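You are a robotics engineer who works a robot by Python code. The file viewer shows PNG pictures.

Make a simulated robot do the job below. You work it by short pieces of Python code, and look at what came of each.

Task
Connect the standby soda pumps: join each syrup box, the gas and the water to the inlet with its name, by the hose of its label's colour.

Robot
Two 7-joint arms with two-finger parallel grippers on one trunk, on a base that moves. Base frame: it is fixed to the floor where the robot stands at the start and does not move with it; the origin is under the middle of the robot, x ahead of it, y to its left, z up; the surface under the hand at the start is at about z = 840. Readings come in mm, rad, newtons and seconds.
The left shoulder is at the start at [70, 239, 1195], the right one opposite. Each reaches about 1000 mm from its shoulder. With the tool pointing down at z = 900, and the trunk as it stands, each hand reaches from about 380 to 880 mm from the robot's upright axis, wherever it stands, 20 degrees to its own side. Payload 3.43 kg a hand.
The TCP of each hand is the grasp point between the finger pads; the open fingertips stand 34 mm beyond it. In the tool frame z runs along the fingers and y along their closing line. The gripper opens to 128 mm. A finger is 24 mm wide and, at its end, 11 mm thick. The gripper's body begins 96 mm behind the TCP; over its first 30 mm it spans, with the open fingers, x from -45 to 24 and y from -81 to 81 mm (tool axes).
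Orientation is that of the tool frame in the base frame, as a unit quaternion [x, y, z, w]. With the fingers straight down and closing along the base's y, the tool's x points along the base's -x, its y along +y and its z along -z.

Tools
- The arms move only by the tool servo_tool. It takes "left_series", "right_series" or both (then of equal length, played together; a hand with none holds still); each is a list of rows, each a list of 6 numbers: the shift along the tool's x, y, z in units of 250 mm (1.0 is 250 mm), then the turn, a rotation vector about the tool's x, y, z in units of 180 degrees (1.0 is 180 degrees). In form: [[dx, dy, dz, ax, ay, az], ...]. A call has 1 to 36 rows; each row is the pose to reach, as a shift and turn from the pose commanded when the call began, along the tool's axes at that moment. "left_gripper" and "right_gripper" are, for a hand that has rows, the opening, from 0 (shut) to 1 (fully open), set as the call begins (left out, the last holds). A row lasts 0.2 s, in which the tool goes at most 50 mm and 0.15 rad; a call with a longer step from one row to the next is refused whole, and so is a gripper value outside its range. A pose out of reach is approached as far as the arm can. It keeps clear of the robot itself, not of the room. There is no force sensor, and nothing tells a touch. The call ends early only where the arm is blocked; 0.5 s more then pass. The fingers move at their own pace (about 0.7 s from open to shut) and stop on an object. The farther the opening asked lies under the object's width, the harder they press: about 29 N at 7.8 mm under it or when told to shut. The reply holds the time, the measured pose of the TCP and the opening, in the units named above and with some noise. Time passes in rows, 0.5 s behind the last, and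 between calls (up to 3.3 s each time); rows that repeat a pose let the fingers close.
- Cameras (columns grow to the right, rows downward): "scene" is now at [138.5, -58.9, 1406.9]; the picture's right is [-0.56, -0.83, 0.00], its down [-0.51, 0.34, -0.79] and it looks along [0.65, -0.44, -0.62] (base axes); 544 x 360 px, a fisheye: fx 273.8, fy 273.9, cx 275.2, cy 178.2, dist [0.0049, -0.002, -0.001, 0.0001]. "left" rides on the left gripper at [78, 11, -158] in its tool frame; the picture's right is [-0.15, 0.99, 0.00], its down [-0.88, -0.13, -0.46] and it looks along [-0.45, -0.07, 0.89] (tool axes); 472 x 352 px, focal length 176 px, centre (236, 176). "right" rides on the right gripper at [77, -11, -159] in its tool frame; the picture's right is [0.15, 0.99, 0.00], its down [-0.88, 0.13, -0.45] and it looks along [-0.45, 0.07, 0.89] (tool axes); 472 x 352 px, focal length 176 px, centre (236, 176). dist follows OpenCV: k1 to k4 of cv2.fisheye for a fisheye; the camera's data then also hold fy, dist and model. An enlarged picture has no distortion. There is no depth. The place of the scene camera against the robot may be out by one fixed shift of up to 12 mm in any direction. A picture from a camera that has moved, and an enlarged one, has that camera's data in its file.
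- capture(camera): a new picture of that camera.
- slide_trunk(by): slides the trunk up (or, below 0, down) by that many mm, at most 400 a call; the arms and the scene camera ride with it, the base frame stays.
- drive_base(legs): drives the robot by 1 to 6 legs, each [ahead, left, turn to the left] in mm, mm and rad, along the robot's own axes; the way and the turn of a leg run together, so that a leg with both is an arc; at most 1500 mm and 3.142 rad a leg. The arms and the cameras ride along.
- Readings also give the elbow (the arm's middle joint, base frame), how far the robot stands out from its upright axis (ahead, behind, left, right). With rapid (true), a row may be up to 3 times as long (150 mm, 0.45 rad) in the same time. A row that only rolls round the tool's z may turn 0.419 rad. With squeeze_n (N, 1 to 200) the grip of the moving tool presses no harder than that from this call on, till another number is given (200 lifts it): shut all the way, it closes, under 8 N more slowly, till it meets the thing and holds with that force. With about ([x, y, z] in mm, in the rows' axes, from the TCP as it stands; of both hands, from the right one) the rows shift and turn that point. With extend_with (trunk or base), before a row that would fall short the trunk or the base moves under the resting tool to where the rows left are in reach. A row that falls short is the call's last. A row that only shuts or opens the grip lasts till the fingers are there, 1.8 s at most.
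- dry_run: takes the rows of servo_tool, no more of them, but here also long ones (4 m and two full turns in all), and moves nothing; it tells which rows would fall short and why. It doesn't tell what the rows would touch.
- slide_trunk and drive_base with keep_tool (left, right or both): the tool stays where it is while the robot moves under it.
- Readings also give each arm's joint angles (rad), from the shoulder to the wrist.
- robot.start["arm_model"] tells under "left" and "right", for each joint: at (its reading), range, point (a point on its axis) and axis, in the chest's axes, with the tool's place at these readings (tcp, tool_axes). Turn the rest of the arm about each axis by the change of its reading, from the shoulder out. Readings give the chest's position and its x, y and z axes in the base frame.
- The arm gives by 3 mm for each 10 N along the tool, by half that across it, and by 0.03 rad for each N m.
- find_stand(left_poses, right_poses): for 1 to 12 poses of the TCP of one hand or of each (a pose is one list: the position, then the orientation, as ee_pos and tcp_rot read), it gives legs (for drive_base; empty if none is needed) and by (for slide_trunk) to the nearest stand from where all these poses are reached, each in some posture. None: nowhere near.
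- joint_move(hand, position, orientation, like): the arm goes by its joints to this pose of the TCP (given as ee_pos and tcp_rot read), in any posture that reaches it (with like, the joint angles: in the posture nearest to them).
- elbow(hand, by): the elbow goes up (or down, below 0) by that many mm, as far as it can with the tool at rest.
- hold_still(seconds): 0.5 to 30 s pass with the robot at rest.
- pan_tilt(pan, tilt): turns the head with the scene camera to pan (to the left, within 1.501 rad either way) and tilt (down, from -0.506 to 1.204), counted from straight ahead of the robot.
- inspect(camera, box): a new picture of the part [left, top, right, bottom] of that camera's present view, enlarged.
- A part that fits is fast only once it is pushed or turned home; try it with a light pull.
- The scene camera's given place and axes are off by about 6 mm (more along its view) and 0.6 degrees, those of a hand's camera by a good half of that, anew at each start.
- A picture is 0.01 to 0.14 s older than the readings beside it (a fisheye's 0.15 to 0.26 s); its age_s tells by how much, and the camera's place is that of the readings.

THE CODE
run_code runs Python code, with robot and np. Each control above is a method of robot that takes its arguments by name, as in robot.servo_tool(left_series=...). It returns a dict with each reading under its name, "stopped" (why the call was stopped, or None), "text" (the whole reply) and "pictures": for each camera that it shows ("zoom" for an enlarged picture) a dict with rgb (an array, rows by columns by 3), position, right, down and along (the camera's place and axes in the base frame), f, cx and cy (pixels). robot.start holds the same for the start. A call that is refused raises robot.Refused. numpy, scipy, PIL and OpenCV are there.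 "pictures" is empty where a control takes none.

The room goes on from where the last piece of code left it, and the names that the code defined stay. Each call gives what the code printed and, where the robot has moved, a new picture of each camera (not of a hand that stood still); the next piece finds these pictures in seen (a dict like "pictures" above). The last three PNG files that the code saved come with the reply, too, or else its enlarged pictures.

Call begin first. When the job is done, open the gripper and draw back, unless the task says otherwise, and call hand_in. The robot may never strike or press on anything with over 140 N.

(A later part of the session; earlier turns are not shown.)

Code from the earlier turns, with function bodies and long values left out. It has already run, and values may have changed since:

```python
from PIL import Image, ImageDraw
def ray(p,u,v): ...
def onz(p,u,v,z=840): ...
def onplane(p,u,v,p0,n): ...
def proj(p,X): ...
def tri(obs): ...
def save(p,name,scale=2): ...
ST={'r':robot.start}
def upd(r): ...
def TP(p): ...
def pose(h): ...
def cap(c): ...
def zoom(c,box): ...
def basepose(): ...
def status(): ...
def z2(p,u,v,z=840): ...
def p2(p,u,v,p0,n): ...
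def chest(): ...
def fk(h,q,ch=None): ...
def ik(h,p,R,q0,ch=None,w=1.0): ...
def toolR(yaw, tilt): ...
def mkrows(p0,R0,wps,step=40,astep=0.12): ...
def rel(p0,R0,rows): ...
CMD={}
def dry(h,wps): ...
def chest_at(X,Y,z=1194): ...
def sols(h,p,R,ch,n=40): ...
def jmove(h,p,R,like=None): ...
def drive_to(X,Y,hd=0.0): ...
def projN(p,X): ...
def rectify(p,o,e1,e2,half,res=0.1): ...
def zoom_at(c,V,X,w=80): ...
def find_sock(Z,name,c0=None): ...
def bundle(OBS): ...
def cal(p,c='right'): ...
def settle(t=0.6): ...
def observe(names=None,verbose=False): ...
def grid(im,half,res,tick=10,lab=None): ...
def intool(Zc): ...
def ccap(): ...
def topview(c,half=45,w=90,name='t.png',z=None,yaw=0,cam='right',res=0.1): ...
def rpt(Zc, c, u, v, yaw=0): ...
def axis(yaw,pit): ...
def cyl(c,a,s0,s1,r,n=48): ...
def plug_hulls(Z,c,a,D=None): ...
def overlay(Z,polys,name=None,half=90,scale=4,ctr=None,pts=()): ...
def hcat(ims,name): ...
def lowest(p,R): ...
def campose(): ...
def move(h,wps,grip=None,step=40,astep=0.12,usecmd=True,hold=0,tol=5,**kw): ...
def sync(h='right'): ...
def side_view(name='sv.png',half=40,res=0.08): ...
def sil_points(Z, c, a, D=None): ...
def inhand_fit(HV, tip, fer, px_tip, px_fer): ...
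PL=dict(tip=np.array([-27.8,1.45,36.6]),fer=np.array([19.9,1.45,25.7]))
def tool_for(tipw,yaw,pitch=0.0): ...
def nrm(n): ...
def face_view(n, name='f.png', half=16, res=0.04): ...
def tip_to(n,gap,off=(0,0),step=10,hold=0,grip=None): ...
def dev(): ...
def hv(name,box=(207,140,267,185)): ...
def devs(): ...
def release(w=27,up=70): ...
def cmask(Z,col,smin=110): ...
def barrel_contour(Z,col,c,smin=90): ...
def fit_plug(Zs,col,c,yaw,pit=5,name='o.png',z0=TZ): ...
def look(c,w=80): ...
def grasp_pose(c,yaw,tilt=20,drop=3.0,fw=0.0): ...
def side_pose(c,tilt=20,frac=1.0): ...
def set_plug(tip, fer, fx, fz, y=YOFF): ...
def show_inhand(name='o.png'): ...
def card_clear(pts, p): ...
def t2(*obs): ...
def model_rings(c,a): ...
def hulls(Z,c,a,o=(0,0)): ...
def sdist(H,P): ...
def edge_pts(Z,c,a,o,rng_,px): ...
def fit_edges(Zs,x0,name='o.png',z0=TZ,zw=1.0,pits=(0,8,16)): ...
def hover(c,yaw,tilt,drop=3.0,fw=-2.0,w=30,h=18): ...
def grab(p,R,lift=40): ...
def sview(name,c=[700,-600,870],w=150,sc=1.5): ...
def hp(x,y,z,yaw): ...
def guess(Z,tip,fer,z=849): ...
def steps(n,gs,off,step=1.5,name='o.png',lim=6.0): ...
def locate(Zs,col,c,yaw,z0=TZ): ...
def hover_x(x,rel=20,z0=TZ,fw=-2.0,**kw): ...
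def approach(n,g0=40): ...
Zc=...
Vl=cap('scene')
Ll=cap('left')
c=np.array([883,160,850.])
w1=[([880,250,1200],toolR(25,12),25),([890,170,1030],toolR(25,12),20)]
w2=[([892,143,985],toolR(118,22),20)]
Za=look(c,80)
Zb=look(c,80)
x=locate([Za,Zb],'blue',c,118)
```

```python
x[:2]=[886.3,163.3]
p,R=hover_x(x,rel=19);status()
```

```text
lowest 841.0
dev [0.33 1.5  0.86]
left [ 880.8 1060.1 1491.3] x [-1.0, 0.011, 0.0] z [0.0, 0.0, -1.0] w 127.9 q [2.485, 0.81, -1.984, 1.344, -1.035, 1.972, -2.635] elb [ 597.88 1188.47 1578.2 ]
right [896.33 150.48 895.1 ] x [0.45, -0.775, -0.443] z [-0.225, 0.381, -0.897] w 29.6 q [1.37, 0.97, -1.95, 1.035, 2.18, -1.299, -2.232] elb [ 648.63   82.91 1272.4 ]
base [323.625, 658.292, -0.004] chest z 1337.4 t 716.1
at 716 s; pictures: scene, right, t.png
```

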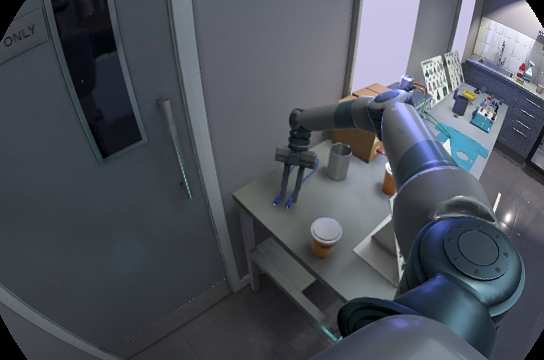

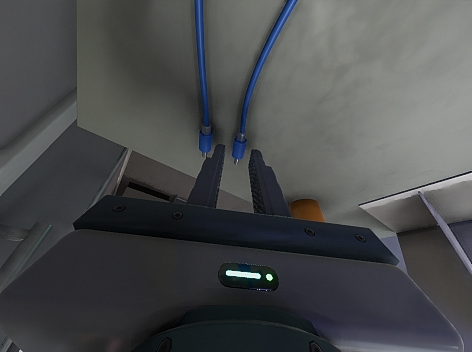

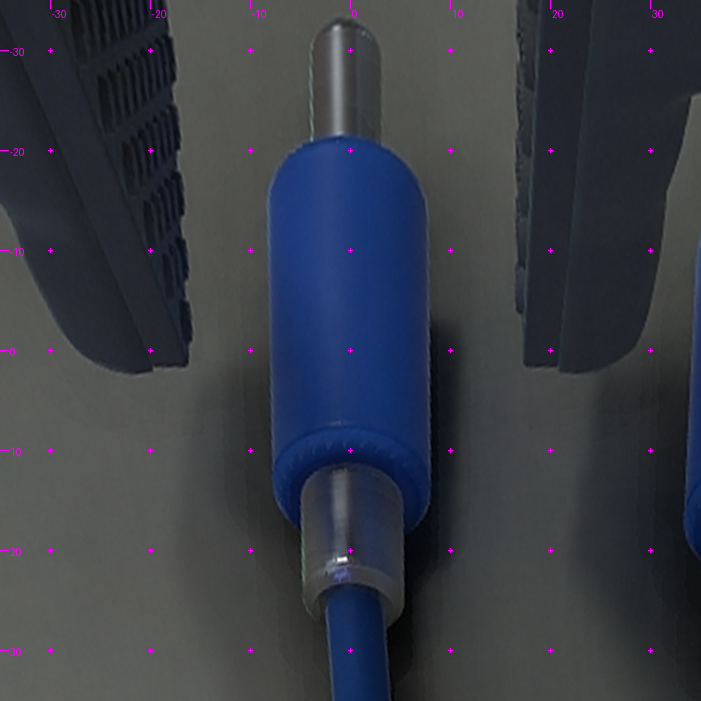

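```python
grab(p,R,60)
upd(robot.pan_tilt(pan=-0.7,tilt=0.55))
wp=[([890,165,1150],toolR(110,22),20)]
move('right',wp);save(cap('scene'),'s1.png',1.5)
wp=[([880,190,1500],toolR(95,22),15)]
print(dry('right',wp))
move('right',wp);settle(1.0)
save(cap('scene'),'s2.png',1.5);status();print(ST['r']['trunk travel left (down, up)'])
```

```text
dev [0.33 1.5  0.86] [0.32 0.44 1.3 ]
width 14.5
every row is in reach
left [ 880.44 1060.33 1491.5 ] x [-1.0, 0.011, -0.0] z [0.0, -0.002, -1.0] w 127.9 q [2.487, 0.803, -1.984, 1.332, -1.035, 1.979, -2.641] elb [ 596.63 1186.16 1578.9 ]
right [ 876.77  188.98 1503.  ] x [0.085, -0.922, -0.377] z [-0.03, 0.376, -0.926] w 14.5 q [2.475, 0.883, -2.058, 1.03, 2.344, -2.012, -1.375] elb [ 584.49  107.01 1557.4 ]
base [323.625, 658.292, -0.004] chest z 1334.8 t 732.7
[-815.0, 125.0]
at 733 s; pictures: scene, right, h1.png, s1.png, s2.png
```

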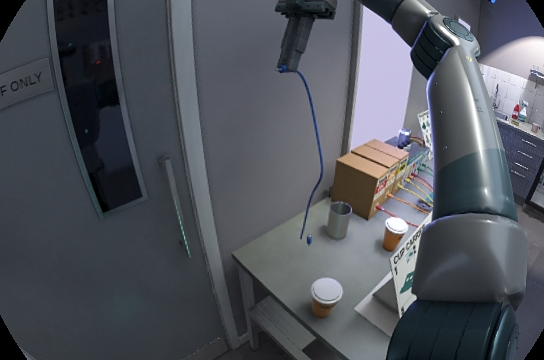

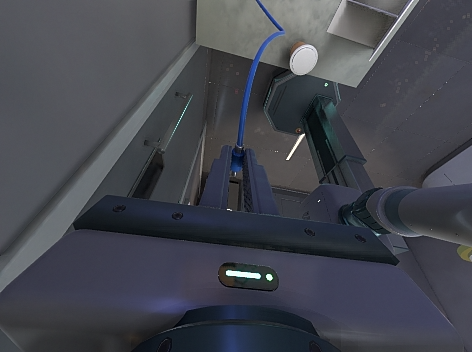

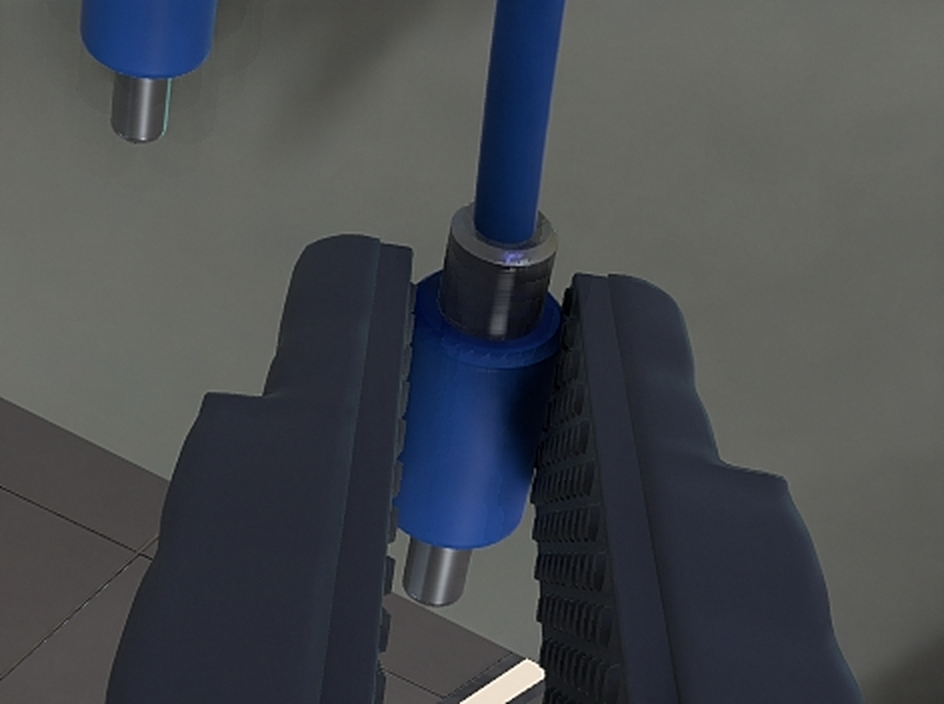

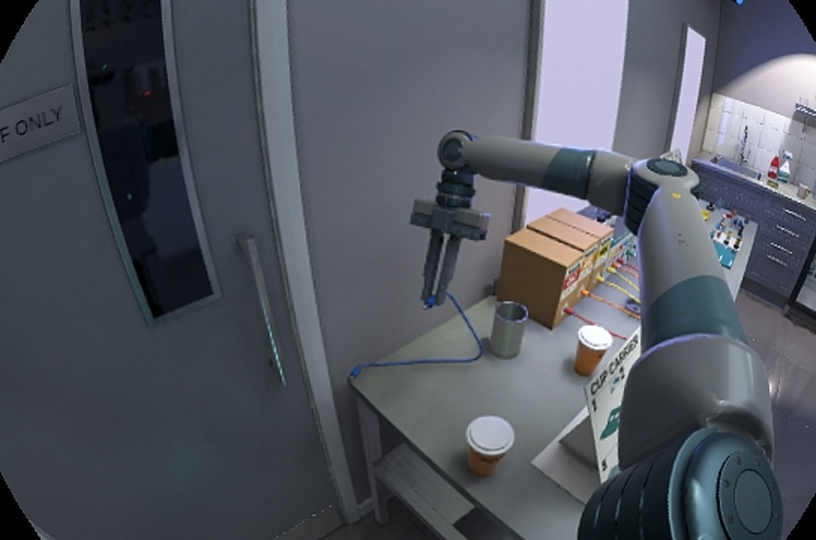

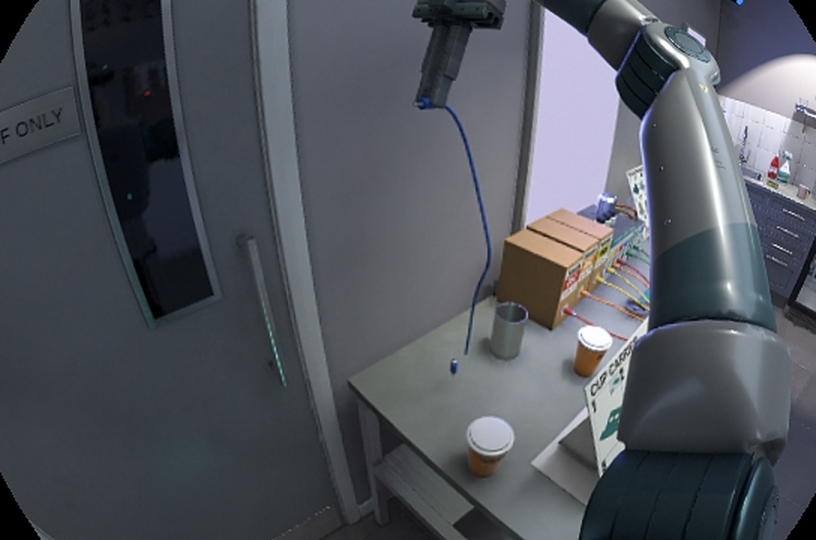

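```python
upd(robot.slide_trunk(by=120));CMD.clear();settle(3);sync()
Vs=cap('scene');save(Vs,'s1.png',1.5)
Zs=zoom_at('scene',Vs,[880,70,1020],100);save(Zs,'s2.png',1.5);status()
```

```text
left [ 879.78 1060.09 1612.1 ] x [-1.0, 0.011, 0.0] z [0.0, 0.0, -1.0] w 127.9 q [2.491, 0.805, -1.988, 1.333, -1.031, 1.977, -2.641] elb [ 596.43 1186.63 1698.7 ]
right [ 877.36  189.62 1623.5 ] x [0.084, -0.924, -0.374] z [-0.029, 0.373, -0.927] w 14.5 q [2.48, 0.881, -2.072, 1.03, 2.351, -2.007, -1.381] elb [ 585.73  108.9  1675.1 ]
base [323.625, 658.292, -0.004] chest z 1454.1 t 743.7
at 746 s; pictures: scene, right, left, s1.png, s2.png
```

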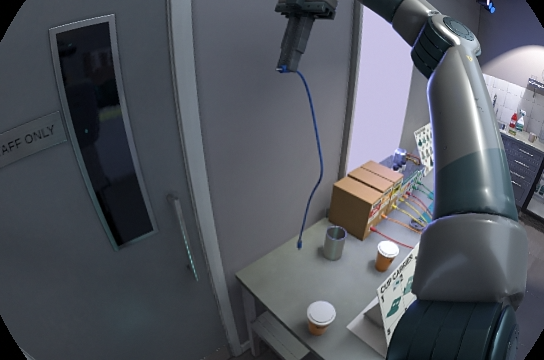

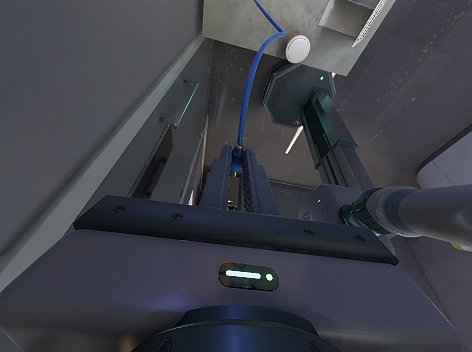

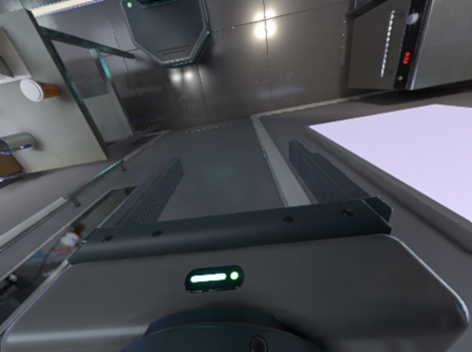

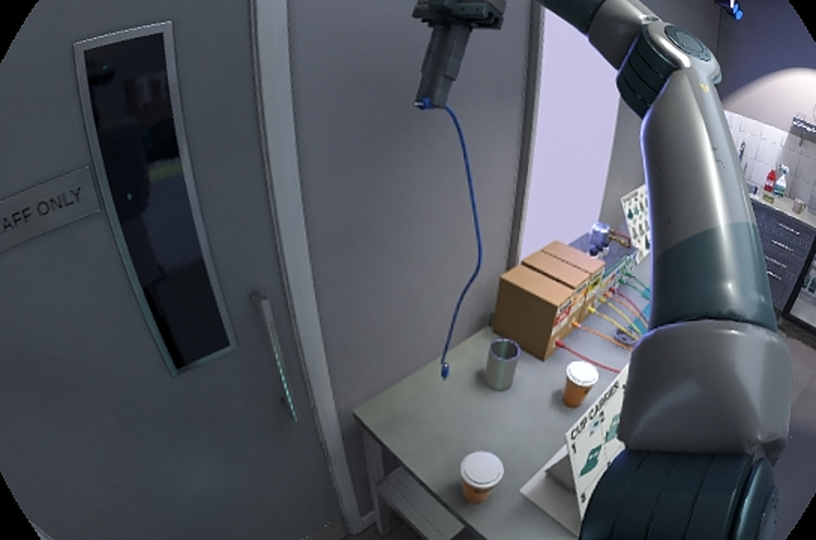

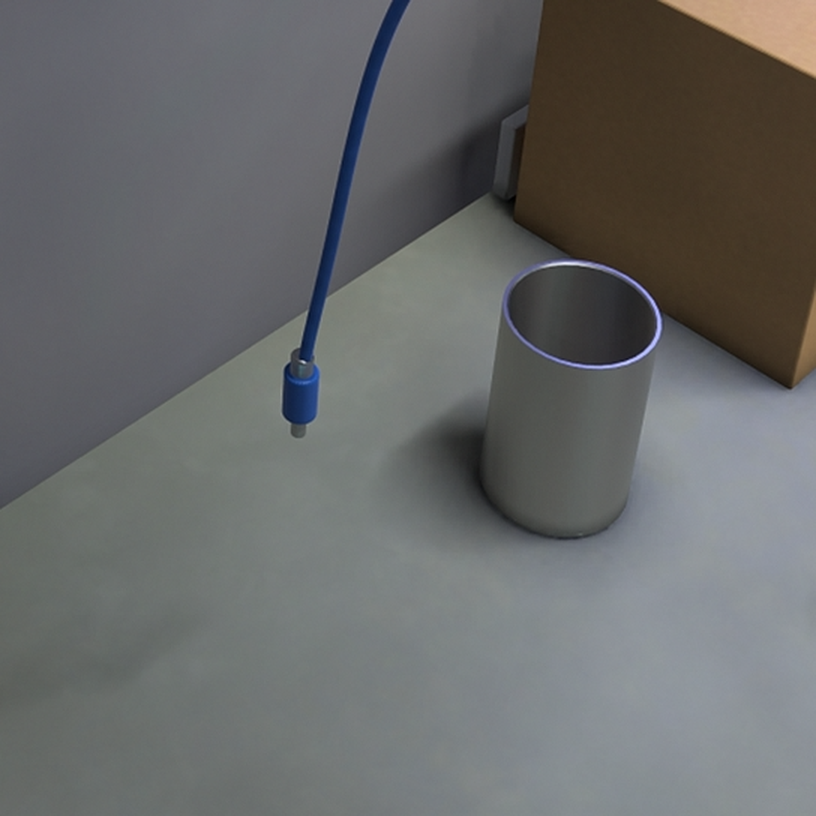

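```python
print(onplane(Zs,298/1.5,437/1.5,[0,80,0],np.array([0,1.,0])))
wp=[([940,330,1740],toolR(50,35),12)]
print(dry('right',wp))
q,e=ik('right',np.array(wp[0][0],float),wp[0][1],np.array(ST['r']['right_joint angles']),w=0.5);print(q,e)
wp=[([920,360,1740],toolR(40,40),12)]
print(dry('right',wp))
q,e=ik('right',np.array(wp[0][0],float),wp[0][1],np.array(ST['r']['right_joint angles']),w=0.5);print(q,e)
```

```text
[923.07  80.   952.34]
every row is in reach
[ 2.62  0.7  -2.11  1.08  2.47 -1.57 -0.47] 0.0014450204788501548
every row is in reach
[ 2.73  0.76 -2.15  1.35  2.4  -1.35 -0.17] 0.002332411362793481
at 746 s; pictures: scene
```

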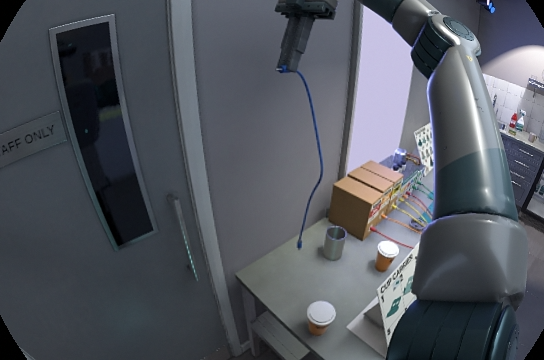

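```python
wp=[([930,260,1720],toolR(65,33),10),([950,330,1770],toolR(50,38),10)]
print(dry('right',wp))
move('right',wp,astep=0.06);settle(2)
drive_to(95,660);sync()
pc,Rc=CMD['right'];wp=[(pc+[60,0,0],Rc,8)];print(dry('right',wp));move('right',wp)
settle(3);status()
Vs=cap('scene');save(Vs,'s1.png',1.5);V=ccap();Ll=cap('left')
```

```text
every row is in reach
every row is in reach
left [ 654.3  1063.71 1611.9 ] x [-1.0, 0.011, 0.002] z [-0.002, -0.002, -1.0] w 127.9 q [2.489, 0.806, -1.99, 1.34, -1.033, 1.974, -2.637] elb [ 372.12 1191.01 1699.  ]
right [ 782.18  332.98 1767.8 ] x [-0.506, -0.604, -0.616] z [0.396, 0.471, -0.788] w 14.5 q [2.449, 0.534, -1.958, 0.646, 2.412, -1.693, -0.609] elb [ 419.72  229.49 1745.4 ]
base [94.948, 661.552, -0.004] chest z 1455.4 t 764.4
at 766 s; pictures: scene, right, left, s1.png
```

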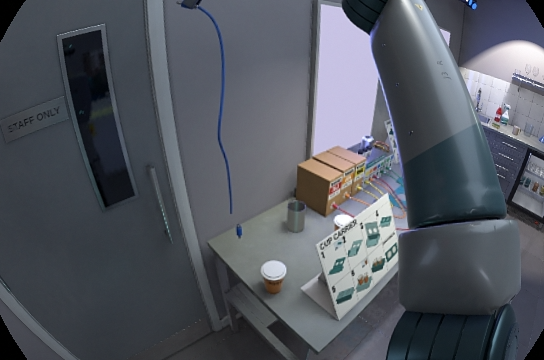

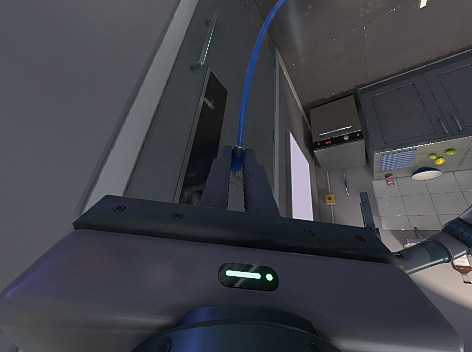

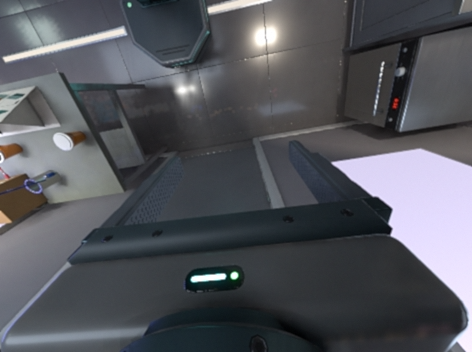

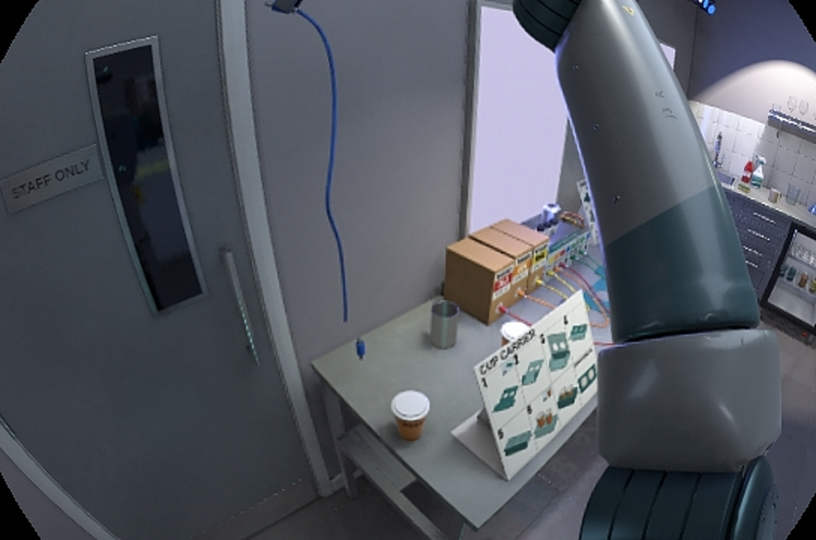

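```python
settle(8)
Vs=cap('scene');save(Vs,'s0.png',1.5)
drive_to(95,-440)
upd(robot.pan_tilt(pan=-0.35,tilt=0.55));settle(8);sync();status()
Vs=cap('scene');save(Vs,'s1.png',1.5)
```

```text
left [ 656.29   -8.78 1612.6 ] x [-1.0, 0.001, 0.0] z [0.0, 0.0, -1.0] w 127.9 q [2.489, 0.806, -1.99, 1.34, -1.033, 1.974, -2.637] elb [ 371.14  113.19 1702.8 ]
right [ 792.48 -737.25 1768.6 ] x [-0.5, -0.608, -0.616] z [0.393, 0.475, -0.787] w 14.5 q [2.447, 0.534, -1.958, 0.642, 2.412, -1.693, -0.609] elb [ 431.1  -847.26 1746.7 ]
base [98.959, -416.651, 0.008] chest z 1456.4 t 795.3
at 795 s; pictures: scene, right, left, s0.png, s1.png
```

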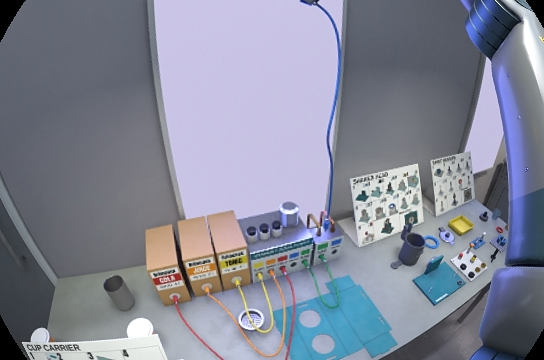

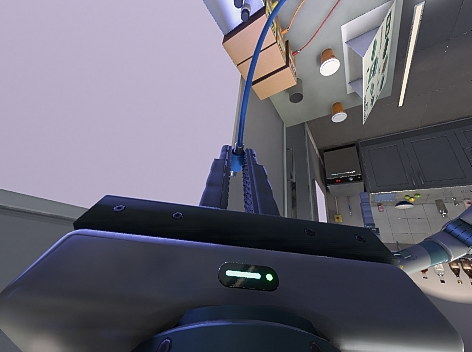

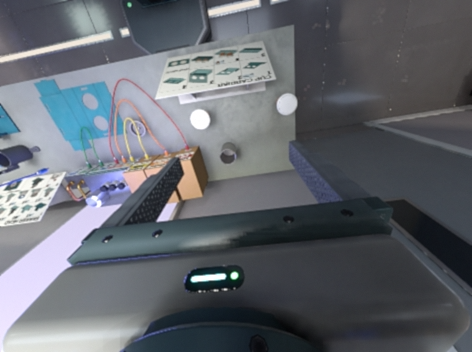

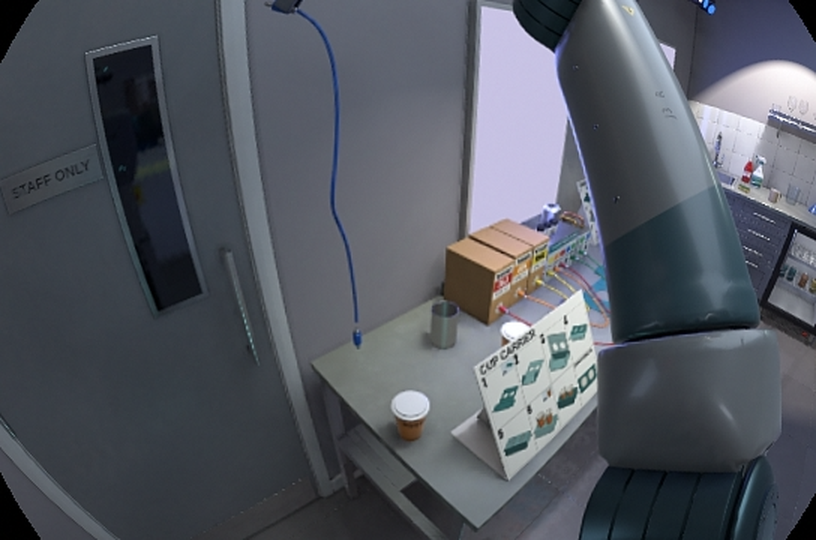

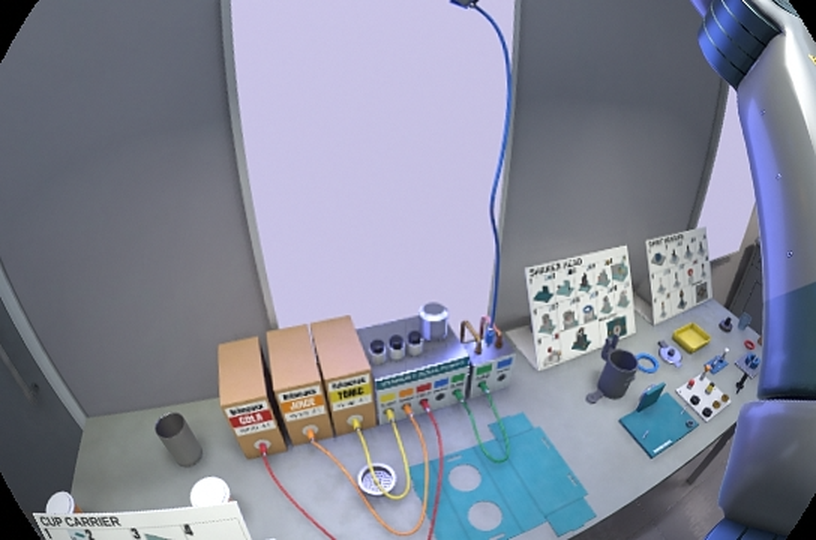

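```python
upd(robot.pan_tilt(pan=-0.45,tilt=0.4))
p,R=side_pose([700,-720,1640],tilt=25);wp=[(p,R,8)]
print(dry('right',wp))
move('right',wp,astep=0.05);settle(2)
SV,I=side_view();print(SV['position']);status()
```

```text
every row is in reach
[ -2.17 515.26  29.22]
left [ 656.27   -9.2  1612.7 ] x [-1.0, 0.001, 0.0] z [0.0, 0.0, -1.0] w 127.9 q [2.489, 0.806, -1.99, 1.34, -1.033, 1.972, -2.637] elb [ 371.14  113.19 1702.8 ]
right [ 694.17 -733.32 1666.9 ] x [-0.491, -0.765, -0.418] z [0.126, 0.412, -0.902] w 14.5 q [2.505, 0.766, -1.986, 1.211, 2.423, -1.721, -0.48] elb [ 382.6  -931.46 1714.8 ]
base [98.959, -416.651, 0.008] chest z 1456.5 t 803.3
at 803 s; pictures: scene, right, sv.png
```

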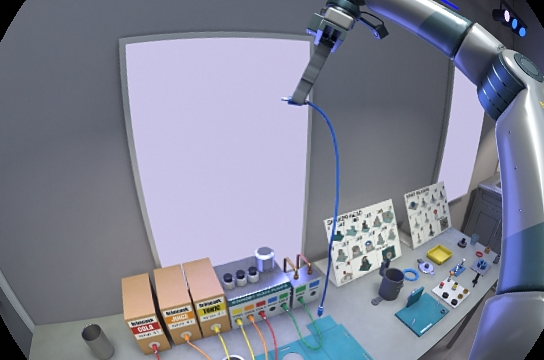

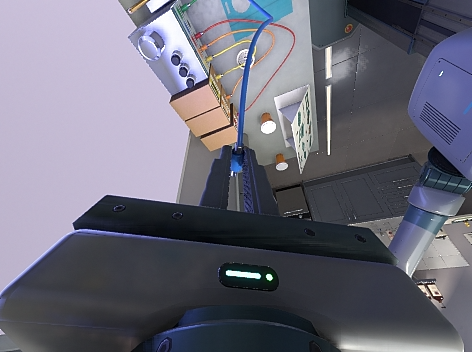

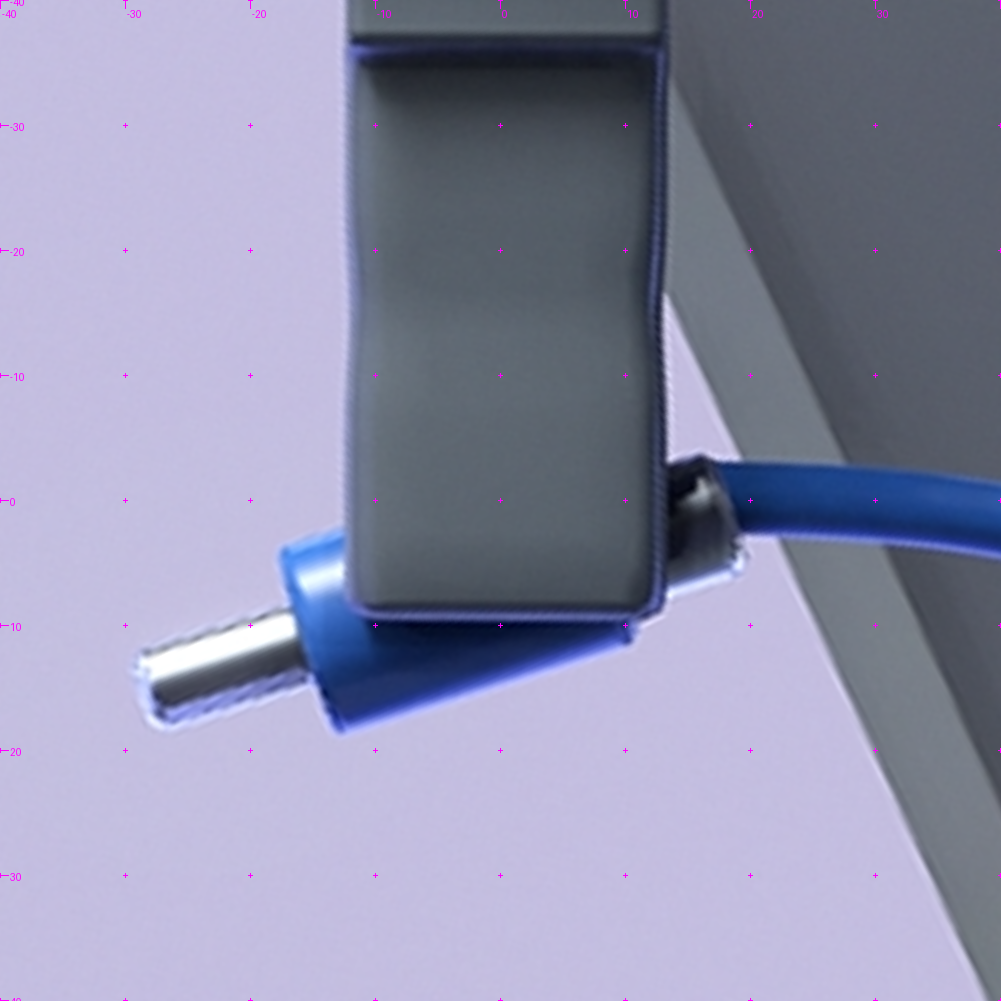

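```python
set_plug((-28.4,15.2),(18.6,1.2),0.5,9.6);PL['tip'][1]=1.3
print('card',z2(Zc,551,122),'jug tab',z2(Zc,770,228,845),'board',z2(Zc,942,330))
upd(robot.pan_tilt(pan=-0.55,tilt=0.8))
drive_to(99,-520);sync()
p,R=tool_for([870,-930,1560],0,pitch=12);wp=[(p,R,8)]
print(dry('right',wp+[(p-[0,0,150],R)]))
move('right',wp,astep=0.05);settle(8)
Vs=cap('scene');save(Vs,'s1.png',2);V=ccap();status()
```

```text
len 49.040799340956916 tilt 16.587338556927413 {'tip': array([-28.9 ,   1.45,  39.7 ]), 'fer': array([18.1 ,  1.45, 25.7 ])}
face ahead of finger corner 4.323934596228874
Traceback (most recent call last):
  File "code109", line 3, in <module>
    print('card',z2(Zc,551,122),'jug tab',z2(Zc,770,228,845),'board',z2(Zc,942,330))
                 ~~^^^^^^^^^^^^
  File "code8", line 2, in z2
    def z2(p,u,v,z=840): return onz(p,(u+.5)/2-.5,(v+.5)/2-.5,z)
                                ~~~^^^^^^^^^^^^^^^^^^^^^^^^^^^^^
  File "code2", line 18, in onz
    o,d=ray(p,u,v); return o+d*(z-o[2])/d[2]
        ~~~^^^^^^^
  File "code2", line 7, in ray
    fy=p.get('fy',p['f'])
       ^^^^^
AttributeError: 'int' object has no attribute 'get'
at 803 s; pictures: none, as the robot has not moved
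```

```python
upd(robot.pan_tilt(pan=-0.55,tilt=0.8))
drive_to(99,-520);sync()
Vs=cap('scene');ZR=zoom_at('scene',Vs,[720,-980,840],150)
cc=np.array([700,-960,841.])
grid(rectify(ZR,cc,[0,-1,0],[-1,0,0],250,0.5),250,0.5,50).save('o.png');status()
```

```text
left [ 654.54 -107.26 1611.3 ] x [-1.0, -0.001, -0.0] z [0.0, -0.002, -1.0] w 127.9 q [2.489, 0.806, -1.99, 1.34, -1.033, 1.972, -2.637] elb [ 368.79    9.79 1697.1 ]
right [ 696.45 -832.99 1666.6 ] x [-0.493, -0.764, -0.417] z [0.124, 0.413, -0.902] w 14.5 q [2.503, 0.768, -1.984, 1.211, 2.424, -1.721, -0.478] elb [  383.25 -1032.09  1710.6 ]
base [106.71, -516.087, 0.009] chest z 1456.3 t 807.5
at 809 s; pictures: scene, right, left, o.png
```

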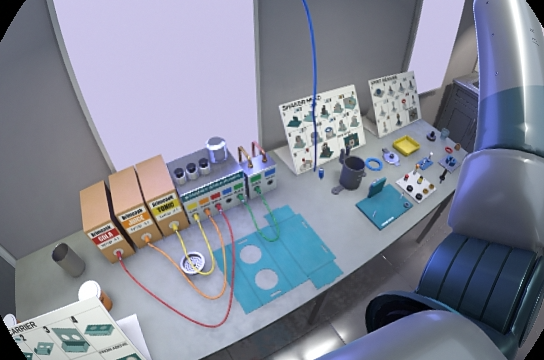

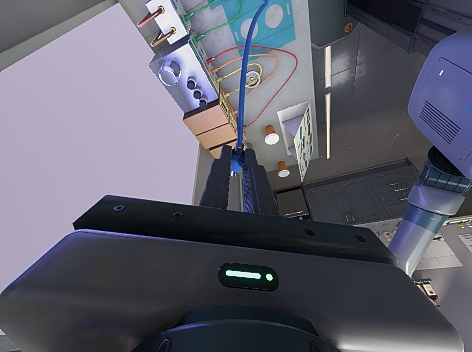

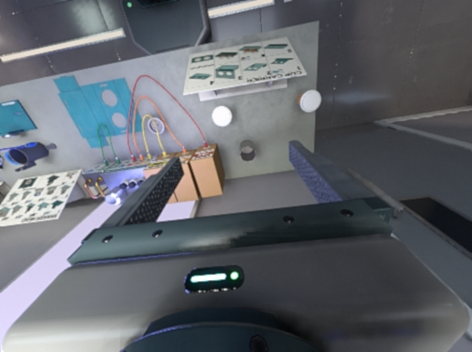

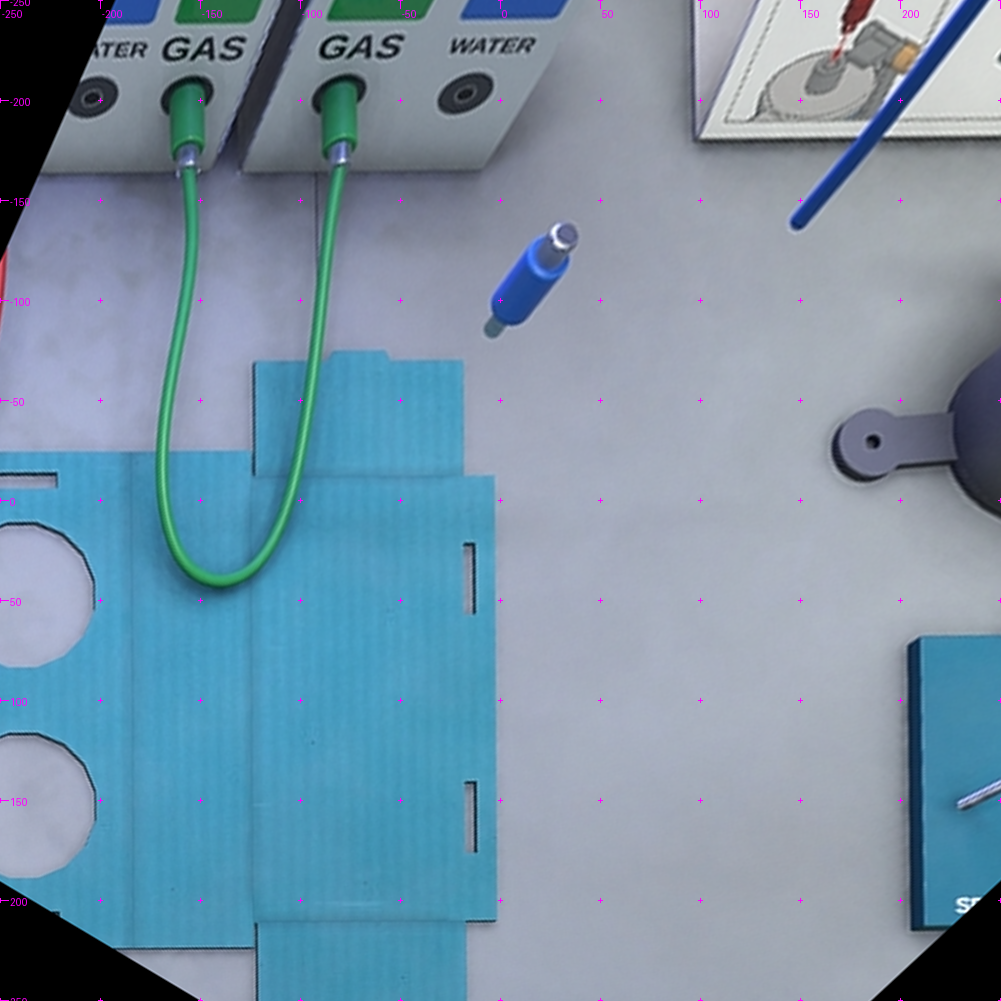

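```python
p,R=tool_for([870,-940,1570],0,pitch=10);wp=[(p,R,7)]
print(dry('right',wp+[(p-[0,0,150],R)]))
move('right',wp,astep=0.04);settle(15)
Vs=cap('scene');save(Vs,'s1.png',2);V=ccap();save(V,'v.png',2);status()
```

```text
every row is in reach
left [ 654.74 -108.24 1610.2 ] x [-1.0, -0.001, -0.0] z [0.0, -0.002, -1.0] w 127.9 q [2.489, 0.808, -1.99, 1.342, -1.033, 1.972, -2.637] elb [ 369.86   12.97 1700.7 ]
right [ 826.23 -942.71 1590.7 ] x [-0.893, -0.003, -0.45] z [0.45, 0.001, -0.893] w 14.5 q [2.44, 0.754, -2.157, 1.216, 1.946, -1.4, 0.349] elb [  401.34 -1029.2   1697.4 ]
base [106.71, -516.087, 0.009] chest z 1456.6 t 834.6
at 835 s; pictures: scene, right, s1.png, v.png
```

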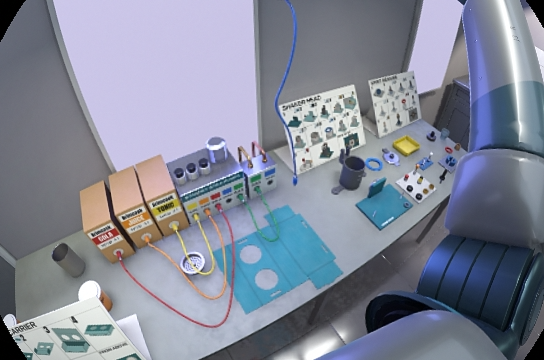

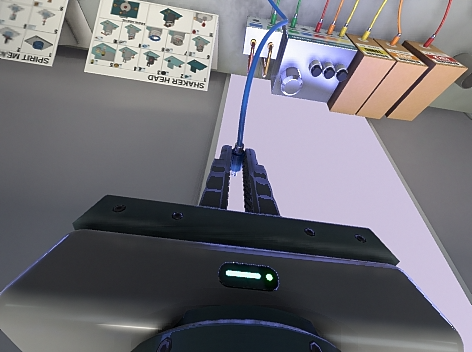

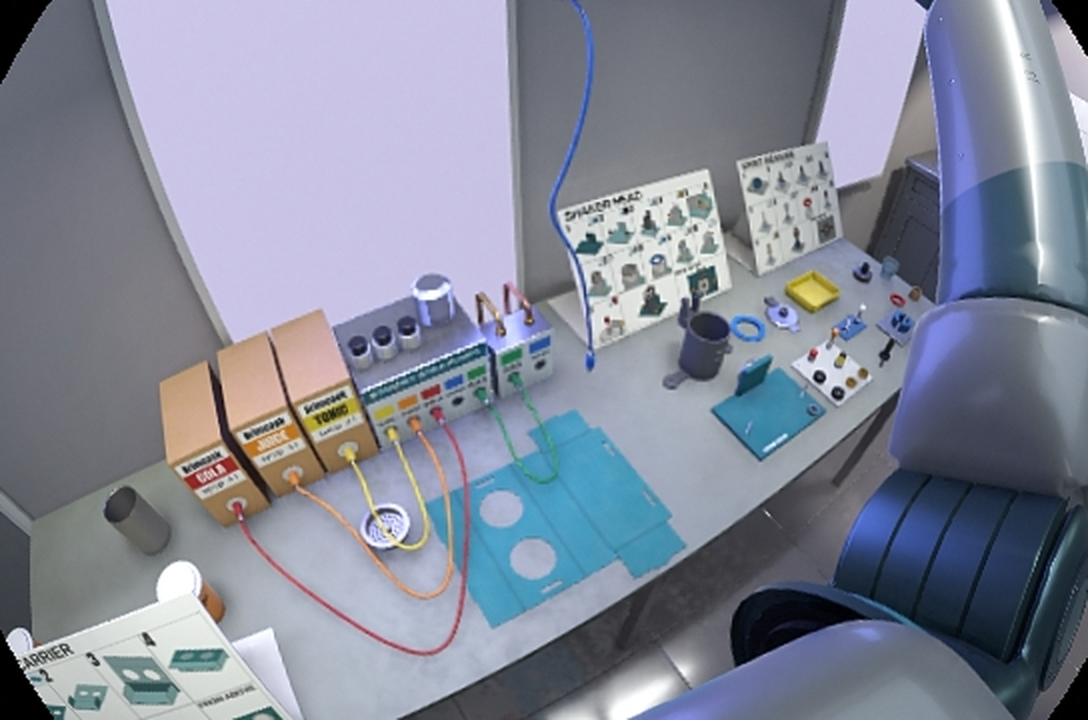

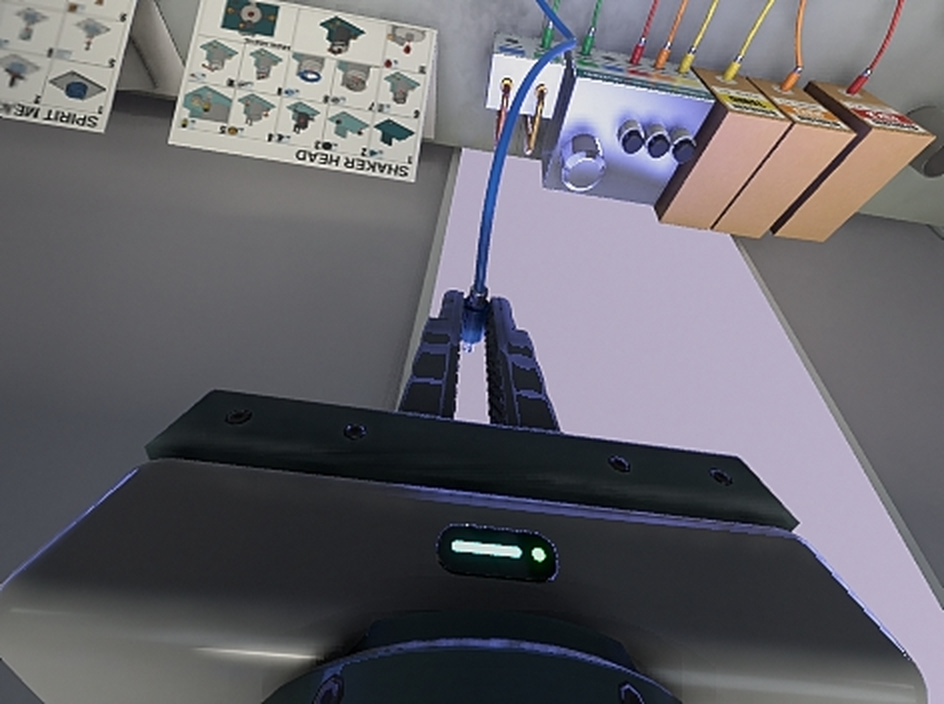

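```python
print(onplane(Vs,295,186,[755,0,0],np.array([1.,0,0])))
X0=onplane(Vs,295,186,[755,0,0],np.array([1.,0,0]))
T1=zoom_at('scene',Vs,X0+[0,0,-20],90)
pc,Rc=CMD['right'];move('right',[(pc+[0,-15,-55],Rc,5)]);settle(4)
T2=zoom_at('scene',cap('scene'),X0+[0,0,-20],90)
hcat([Image.fromarray(T1['rgb']),Image.fromarray(T2['rgb'])],'o.png')
```

```text
[ 755.   -956.93  951.38]
at 843 s; pictures: scene, right, o.png
```

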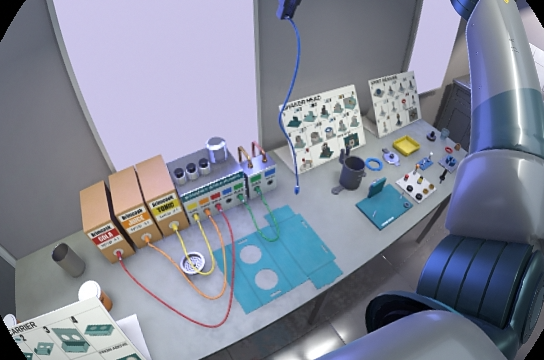

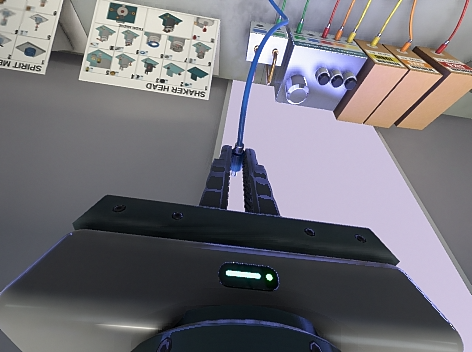

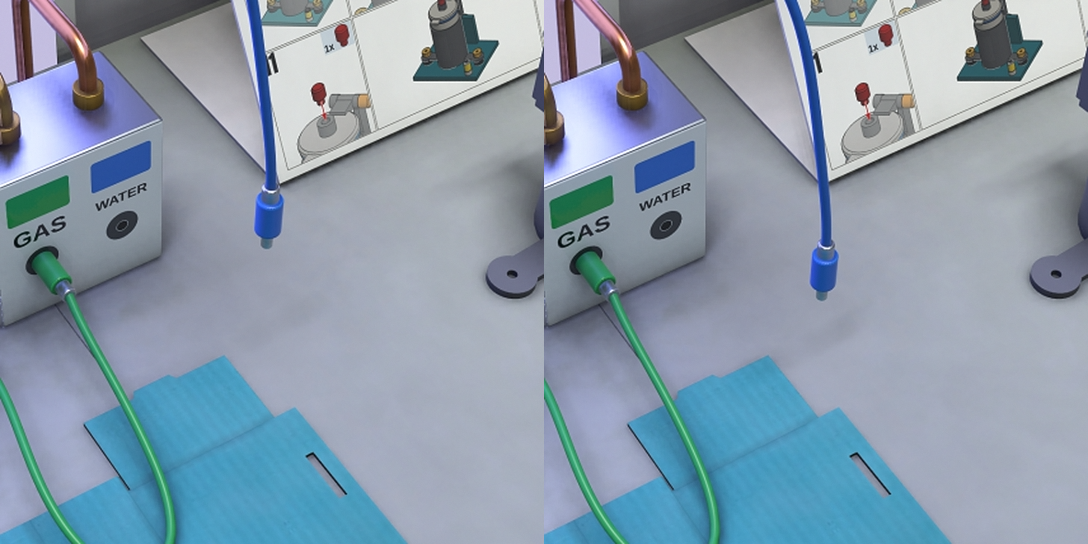

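```python
pc,Rc=CMD['right']
move('right',[(pc+[0,0,-52],Rc,5)]);settle(1);T1=zoom_at('scene',cap('scene'),[730,-970,860],90)
move('right',[(pc+[-40,0,-85],Rc,4)]);settle(1);T2=zoom_at('scene',cap('scene'),[730,-970,860],90)
move('right',[(pc+[-90,5,-115],Rc,4)]);settle(1);T3=zoom_at('scene',cap('scene'),[730,-970,860],90)
hcat([Image.fromarray(T['rgb']) for T in (T1,T2,T3)],'o.png')
```

```text
at 858 s; pictures: scene, right, o.png
```

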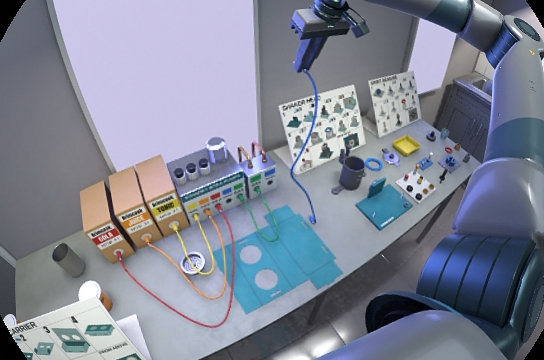

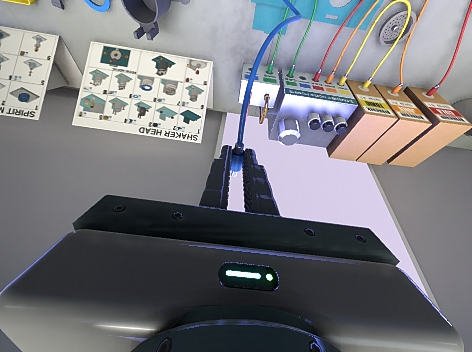

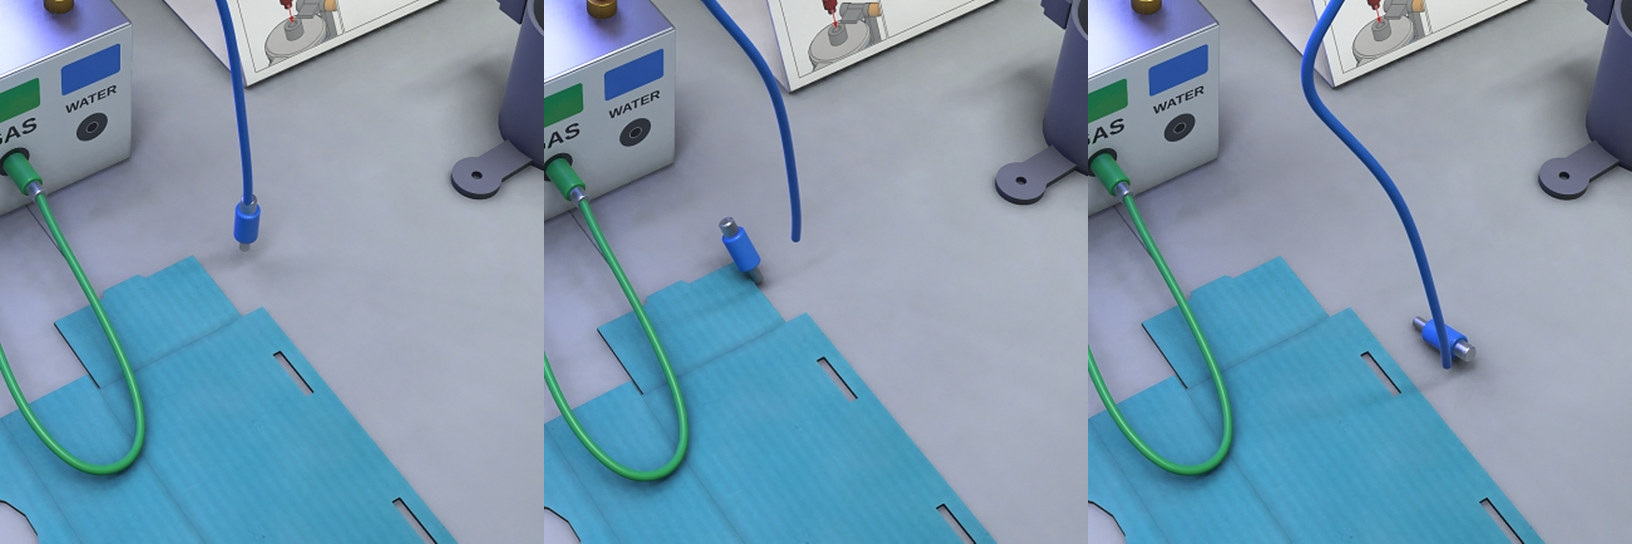

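```python
settle(2)
pc,Rc=CMD['right']
p,R=tool_for([770,-915,1390],0);move('right',[(p,R,6)],astep=0.04);settle(1)
T1=zoom_at('scene',cap('scene'),[680,-920,880],130)
upd(robot.slide_trunk(by=-265,keep_tool='right'));sync()
upd(robot.pan_tilt(pan=-0.45,tilt=0.7))
p,R=tool_for([760,-860,1240],0);move('right',[(p,R,8)]);settle(1)
T2=zoom_at('scene',cap('scene'),[650,-880,880],170)
hcat([Image.fromarray(T['rgb']) for T in (T1,T2)],'o.png');status()
```

```text
left [ 654.73 -107.22 1346.1 ] x [-1.0, -0.003, 0.0] z [0.0, 0.0, -1.0] w 127.9 q [2.485, 0.808, -1.986, 1.339, -1.035, 1.974, -2.639] elb [ 369.38   12.36 1436.6 ]
right [ 721.96 -861.45 1268.9 ] x [-0.958, -0.0, -0.288] z [0.288, 0.004, -0.958] w 14.5 q [2.461, 0.841, -2.065, 1.637, 1.951, -1.52, 0.696] elb [  383.27 -1055.48  1421.6 ]
base [106.71, -516.087, 0.009] chest z 1191.2 t 875.4
at 875 s; pictures: scene, right, left, o.png
```

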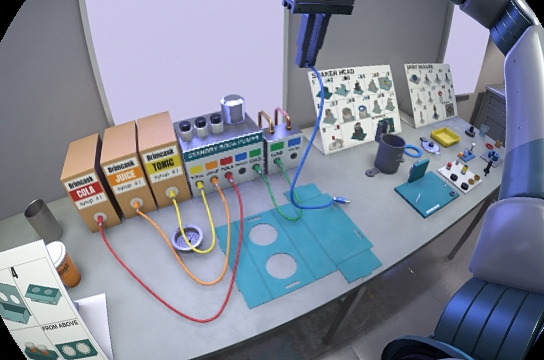

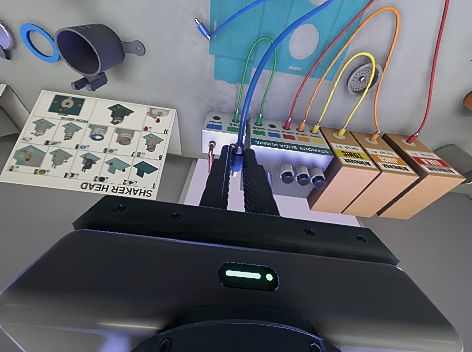

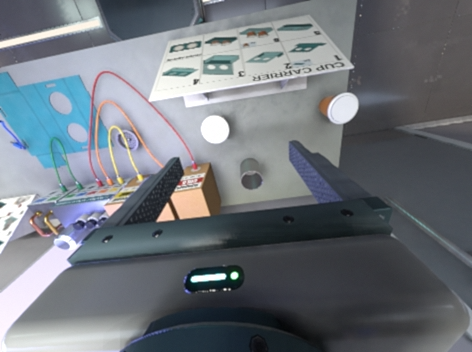

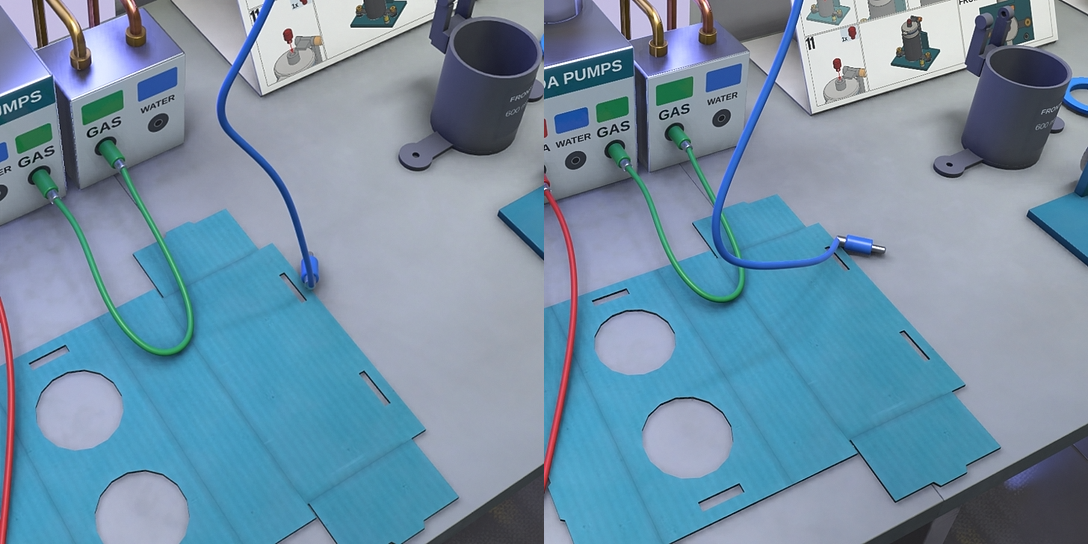

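```python
p,R=tool_for([740,-790,1110],0);p2,R2=tool_for([780,-745,980],1)
move('right',[(p,R,8),(p2,R2,8)]);settle(0.5);sview('s0.png',[650,-860,850],190,1.3)
approach('water')
sview('s1.png',[650,-860,850],190,1.3)
```

```text
tip rel: gap 18.00 right -0.00 down 0.00
dev [-0.26  0.63 -1.52]
at 891 s; pictures: scene, right, s0.png, o.png, s1.png
```

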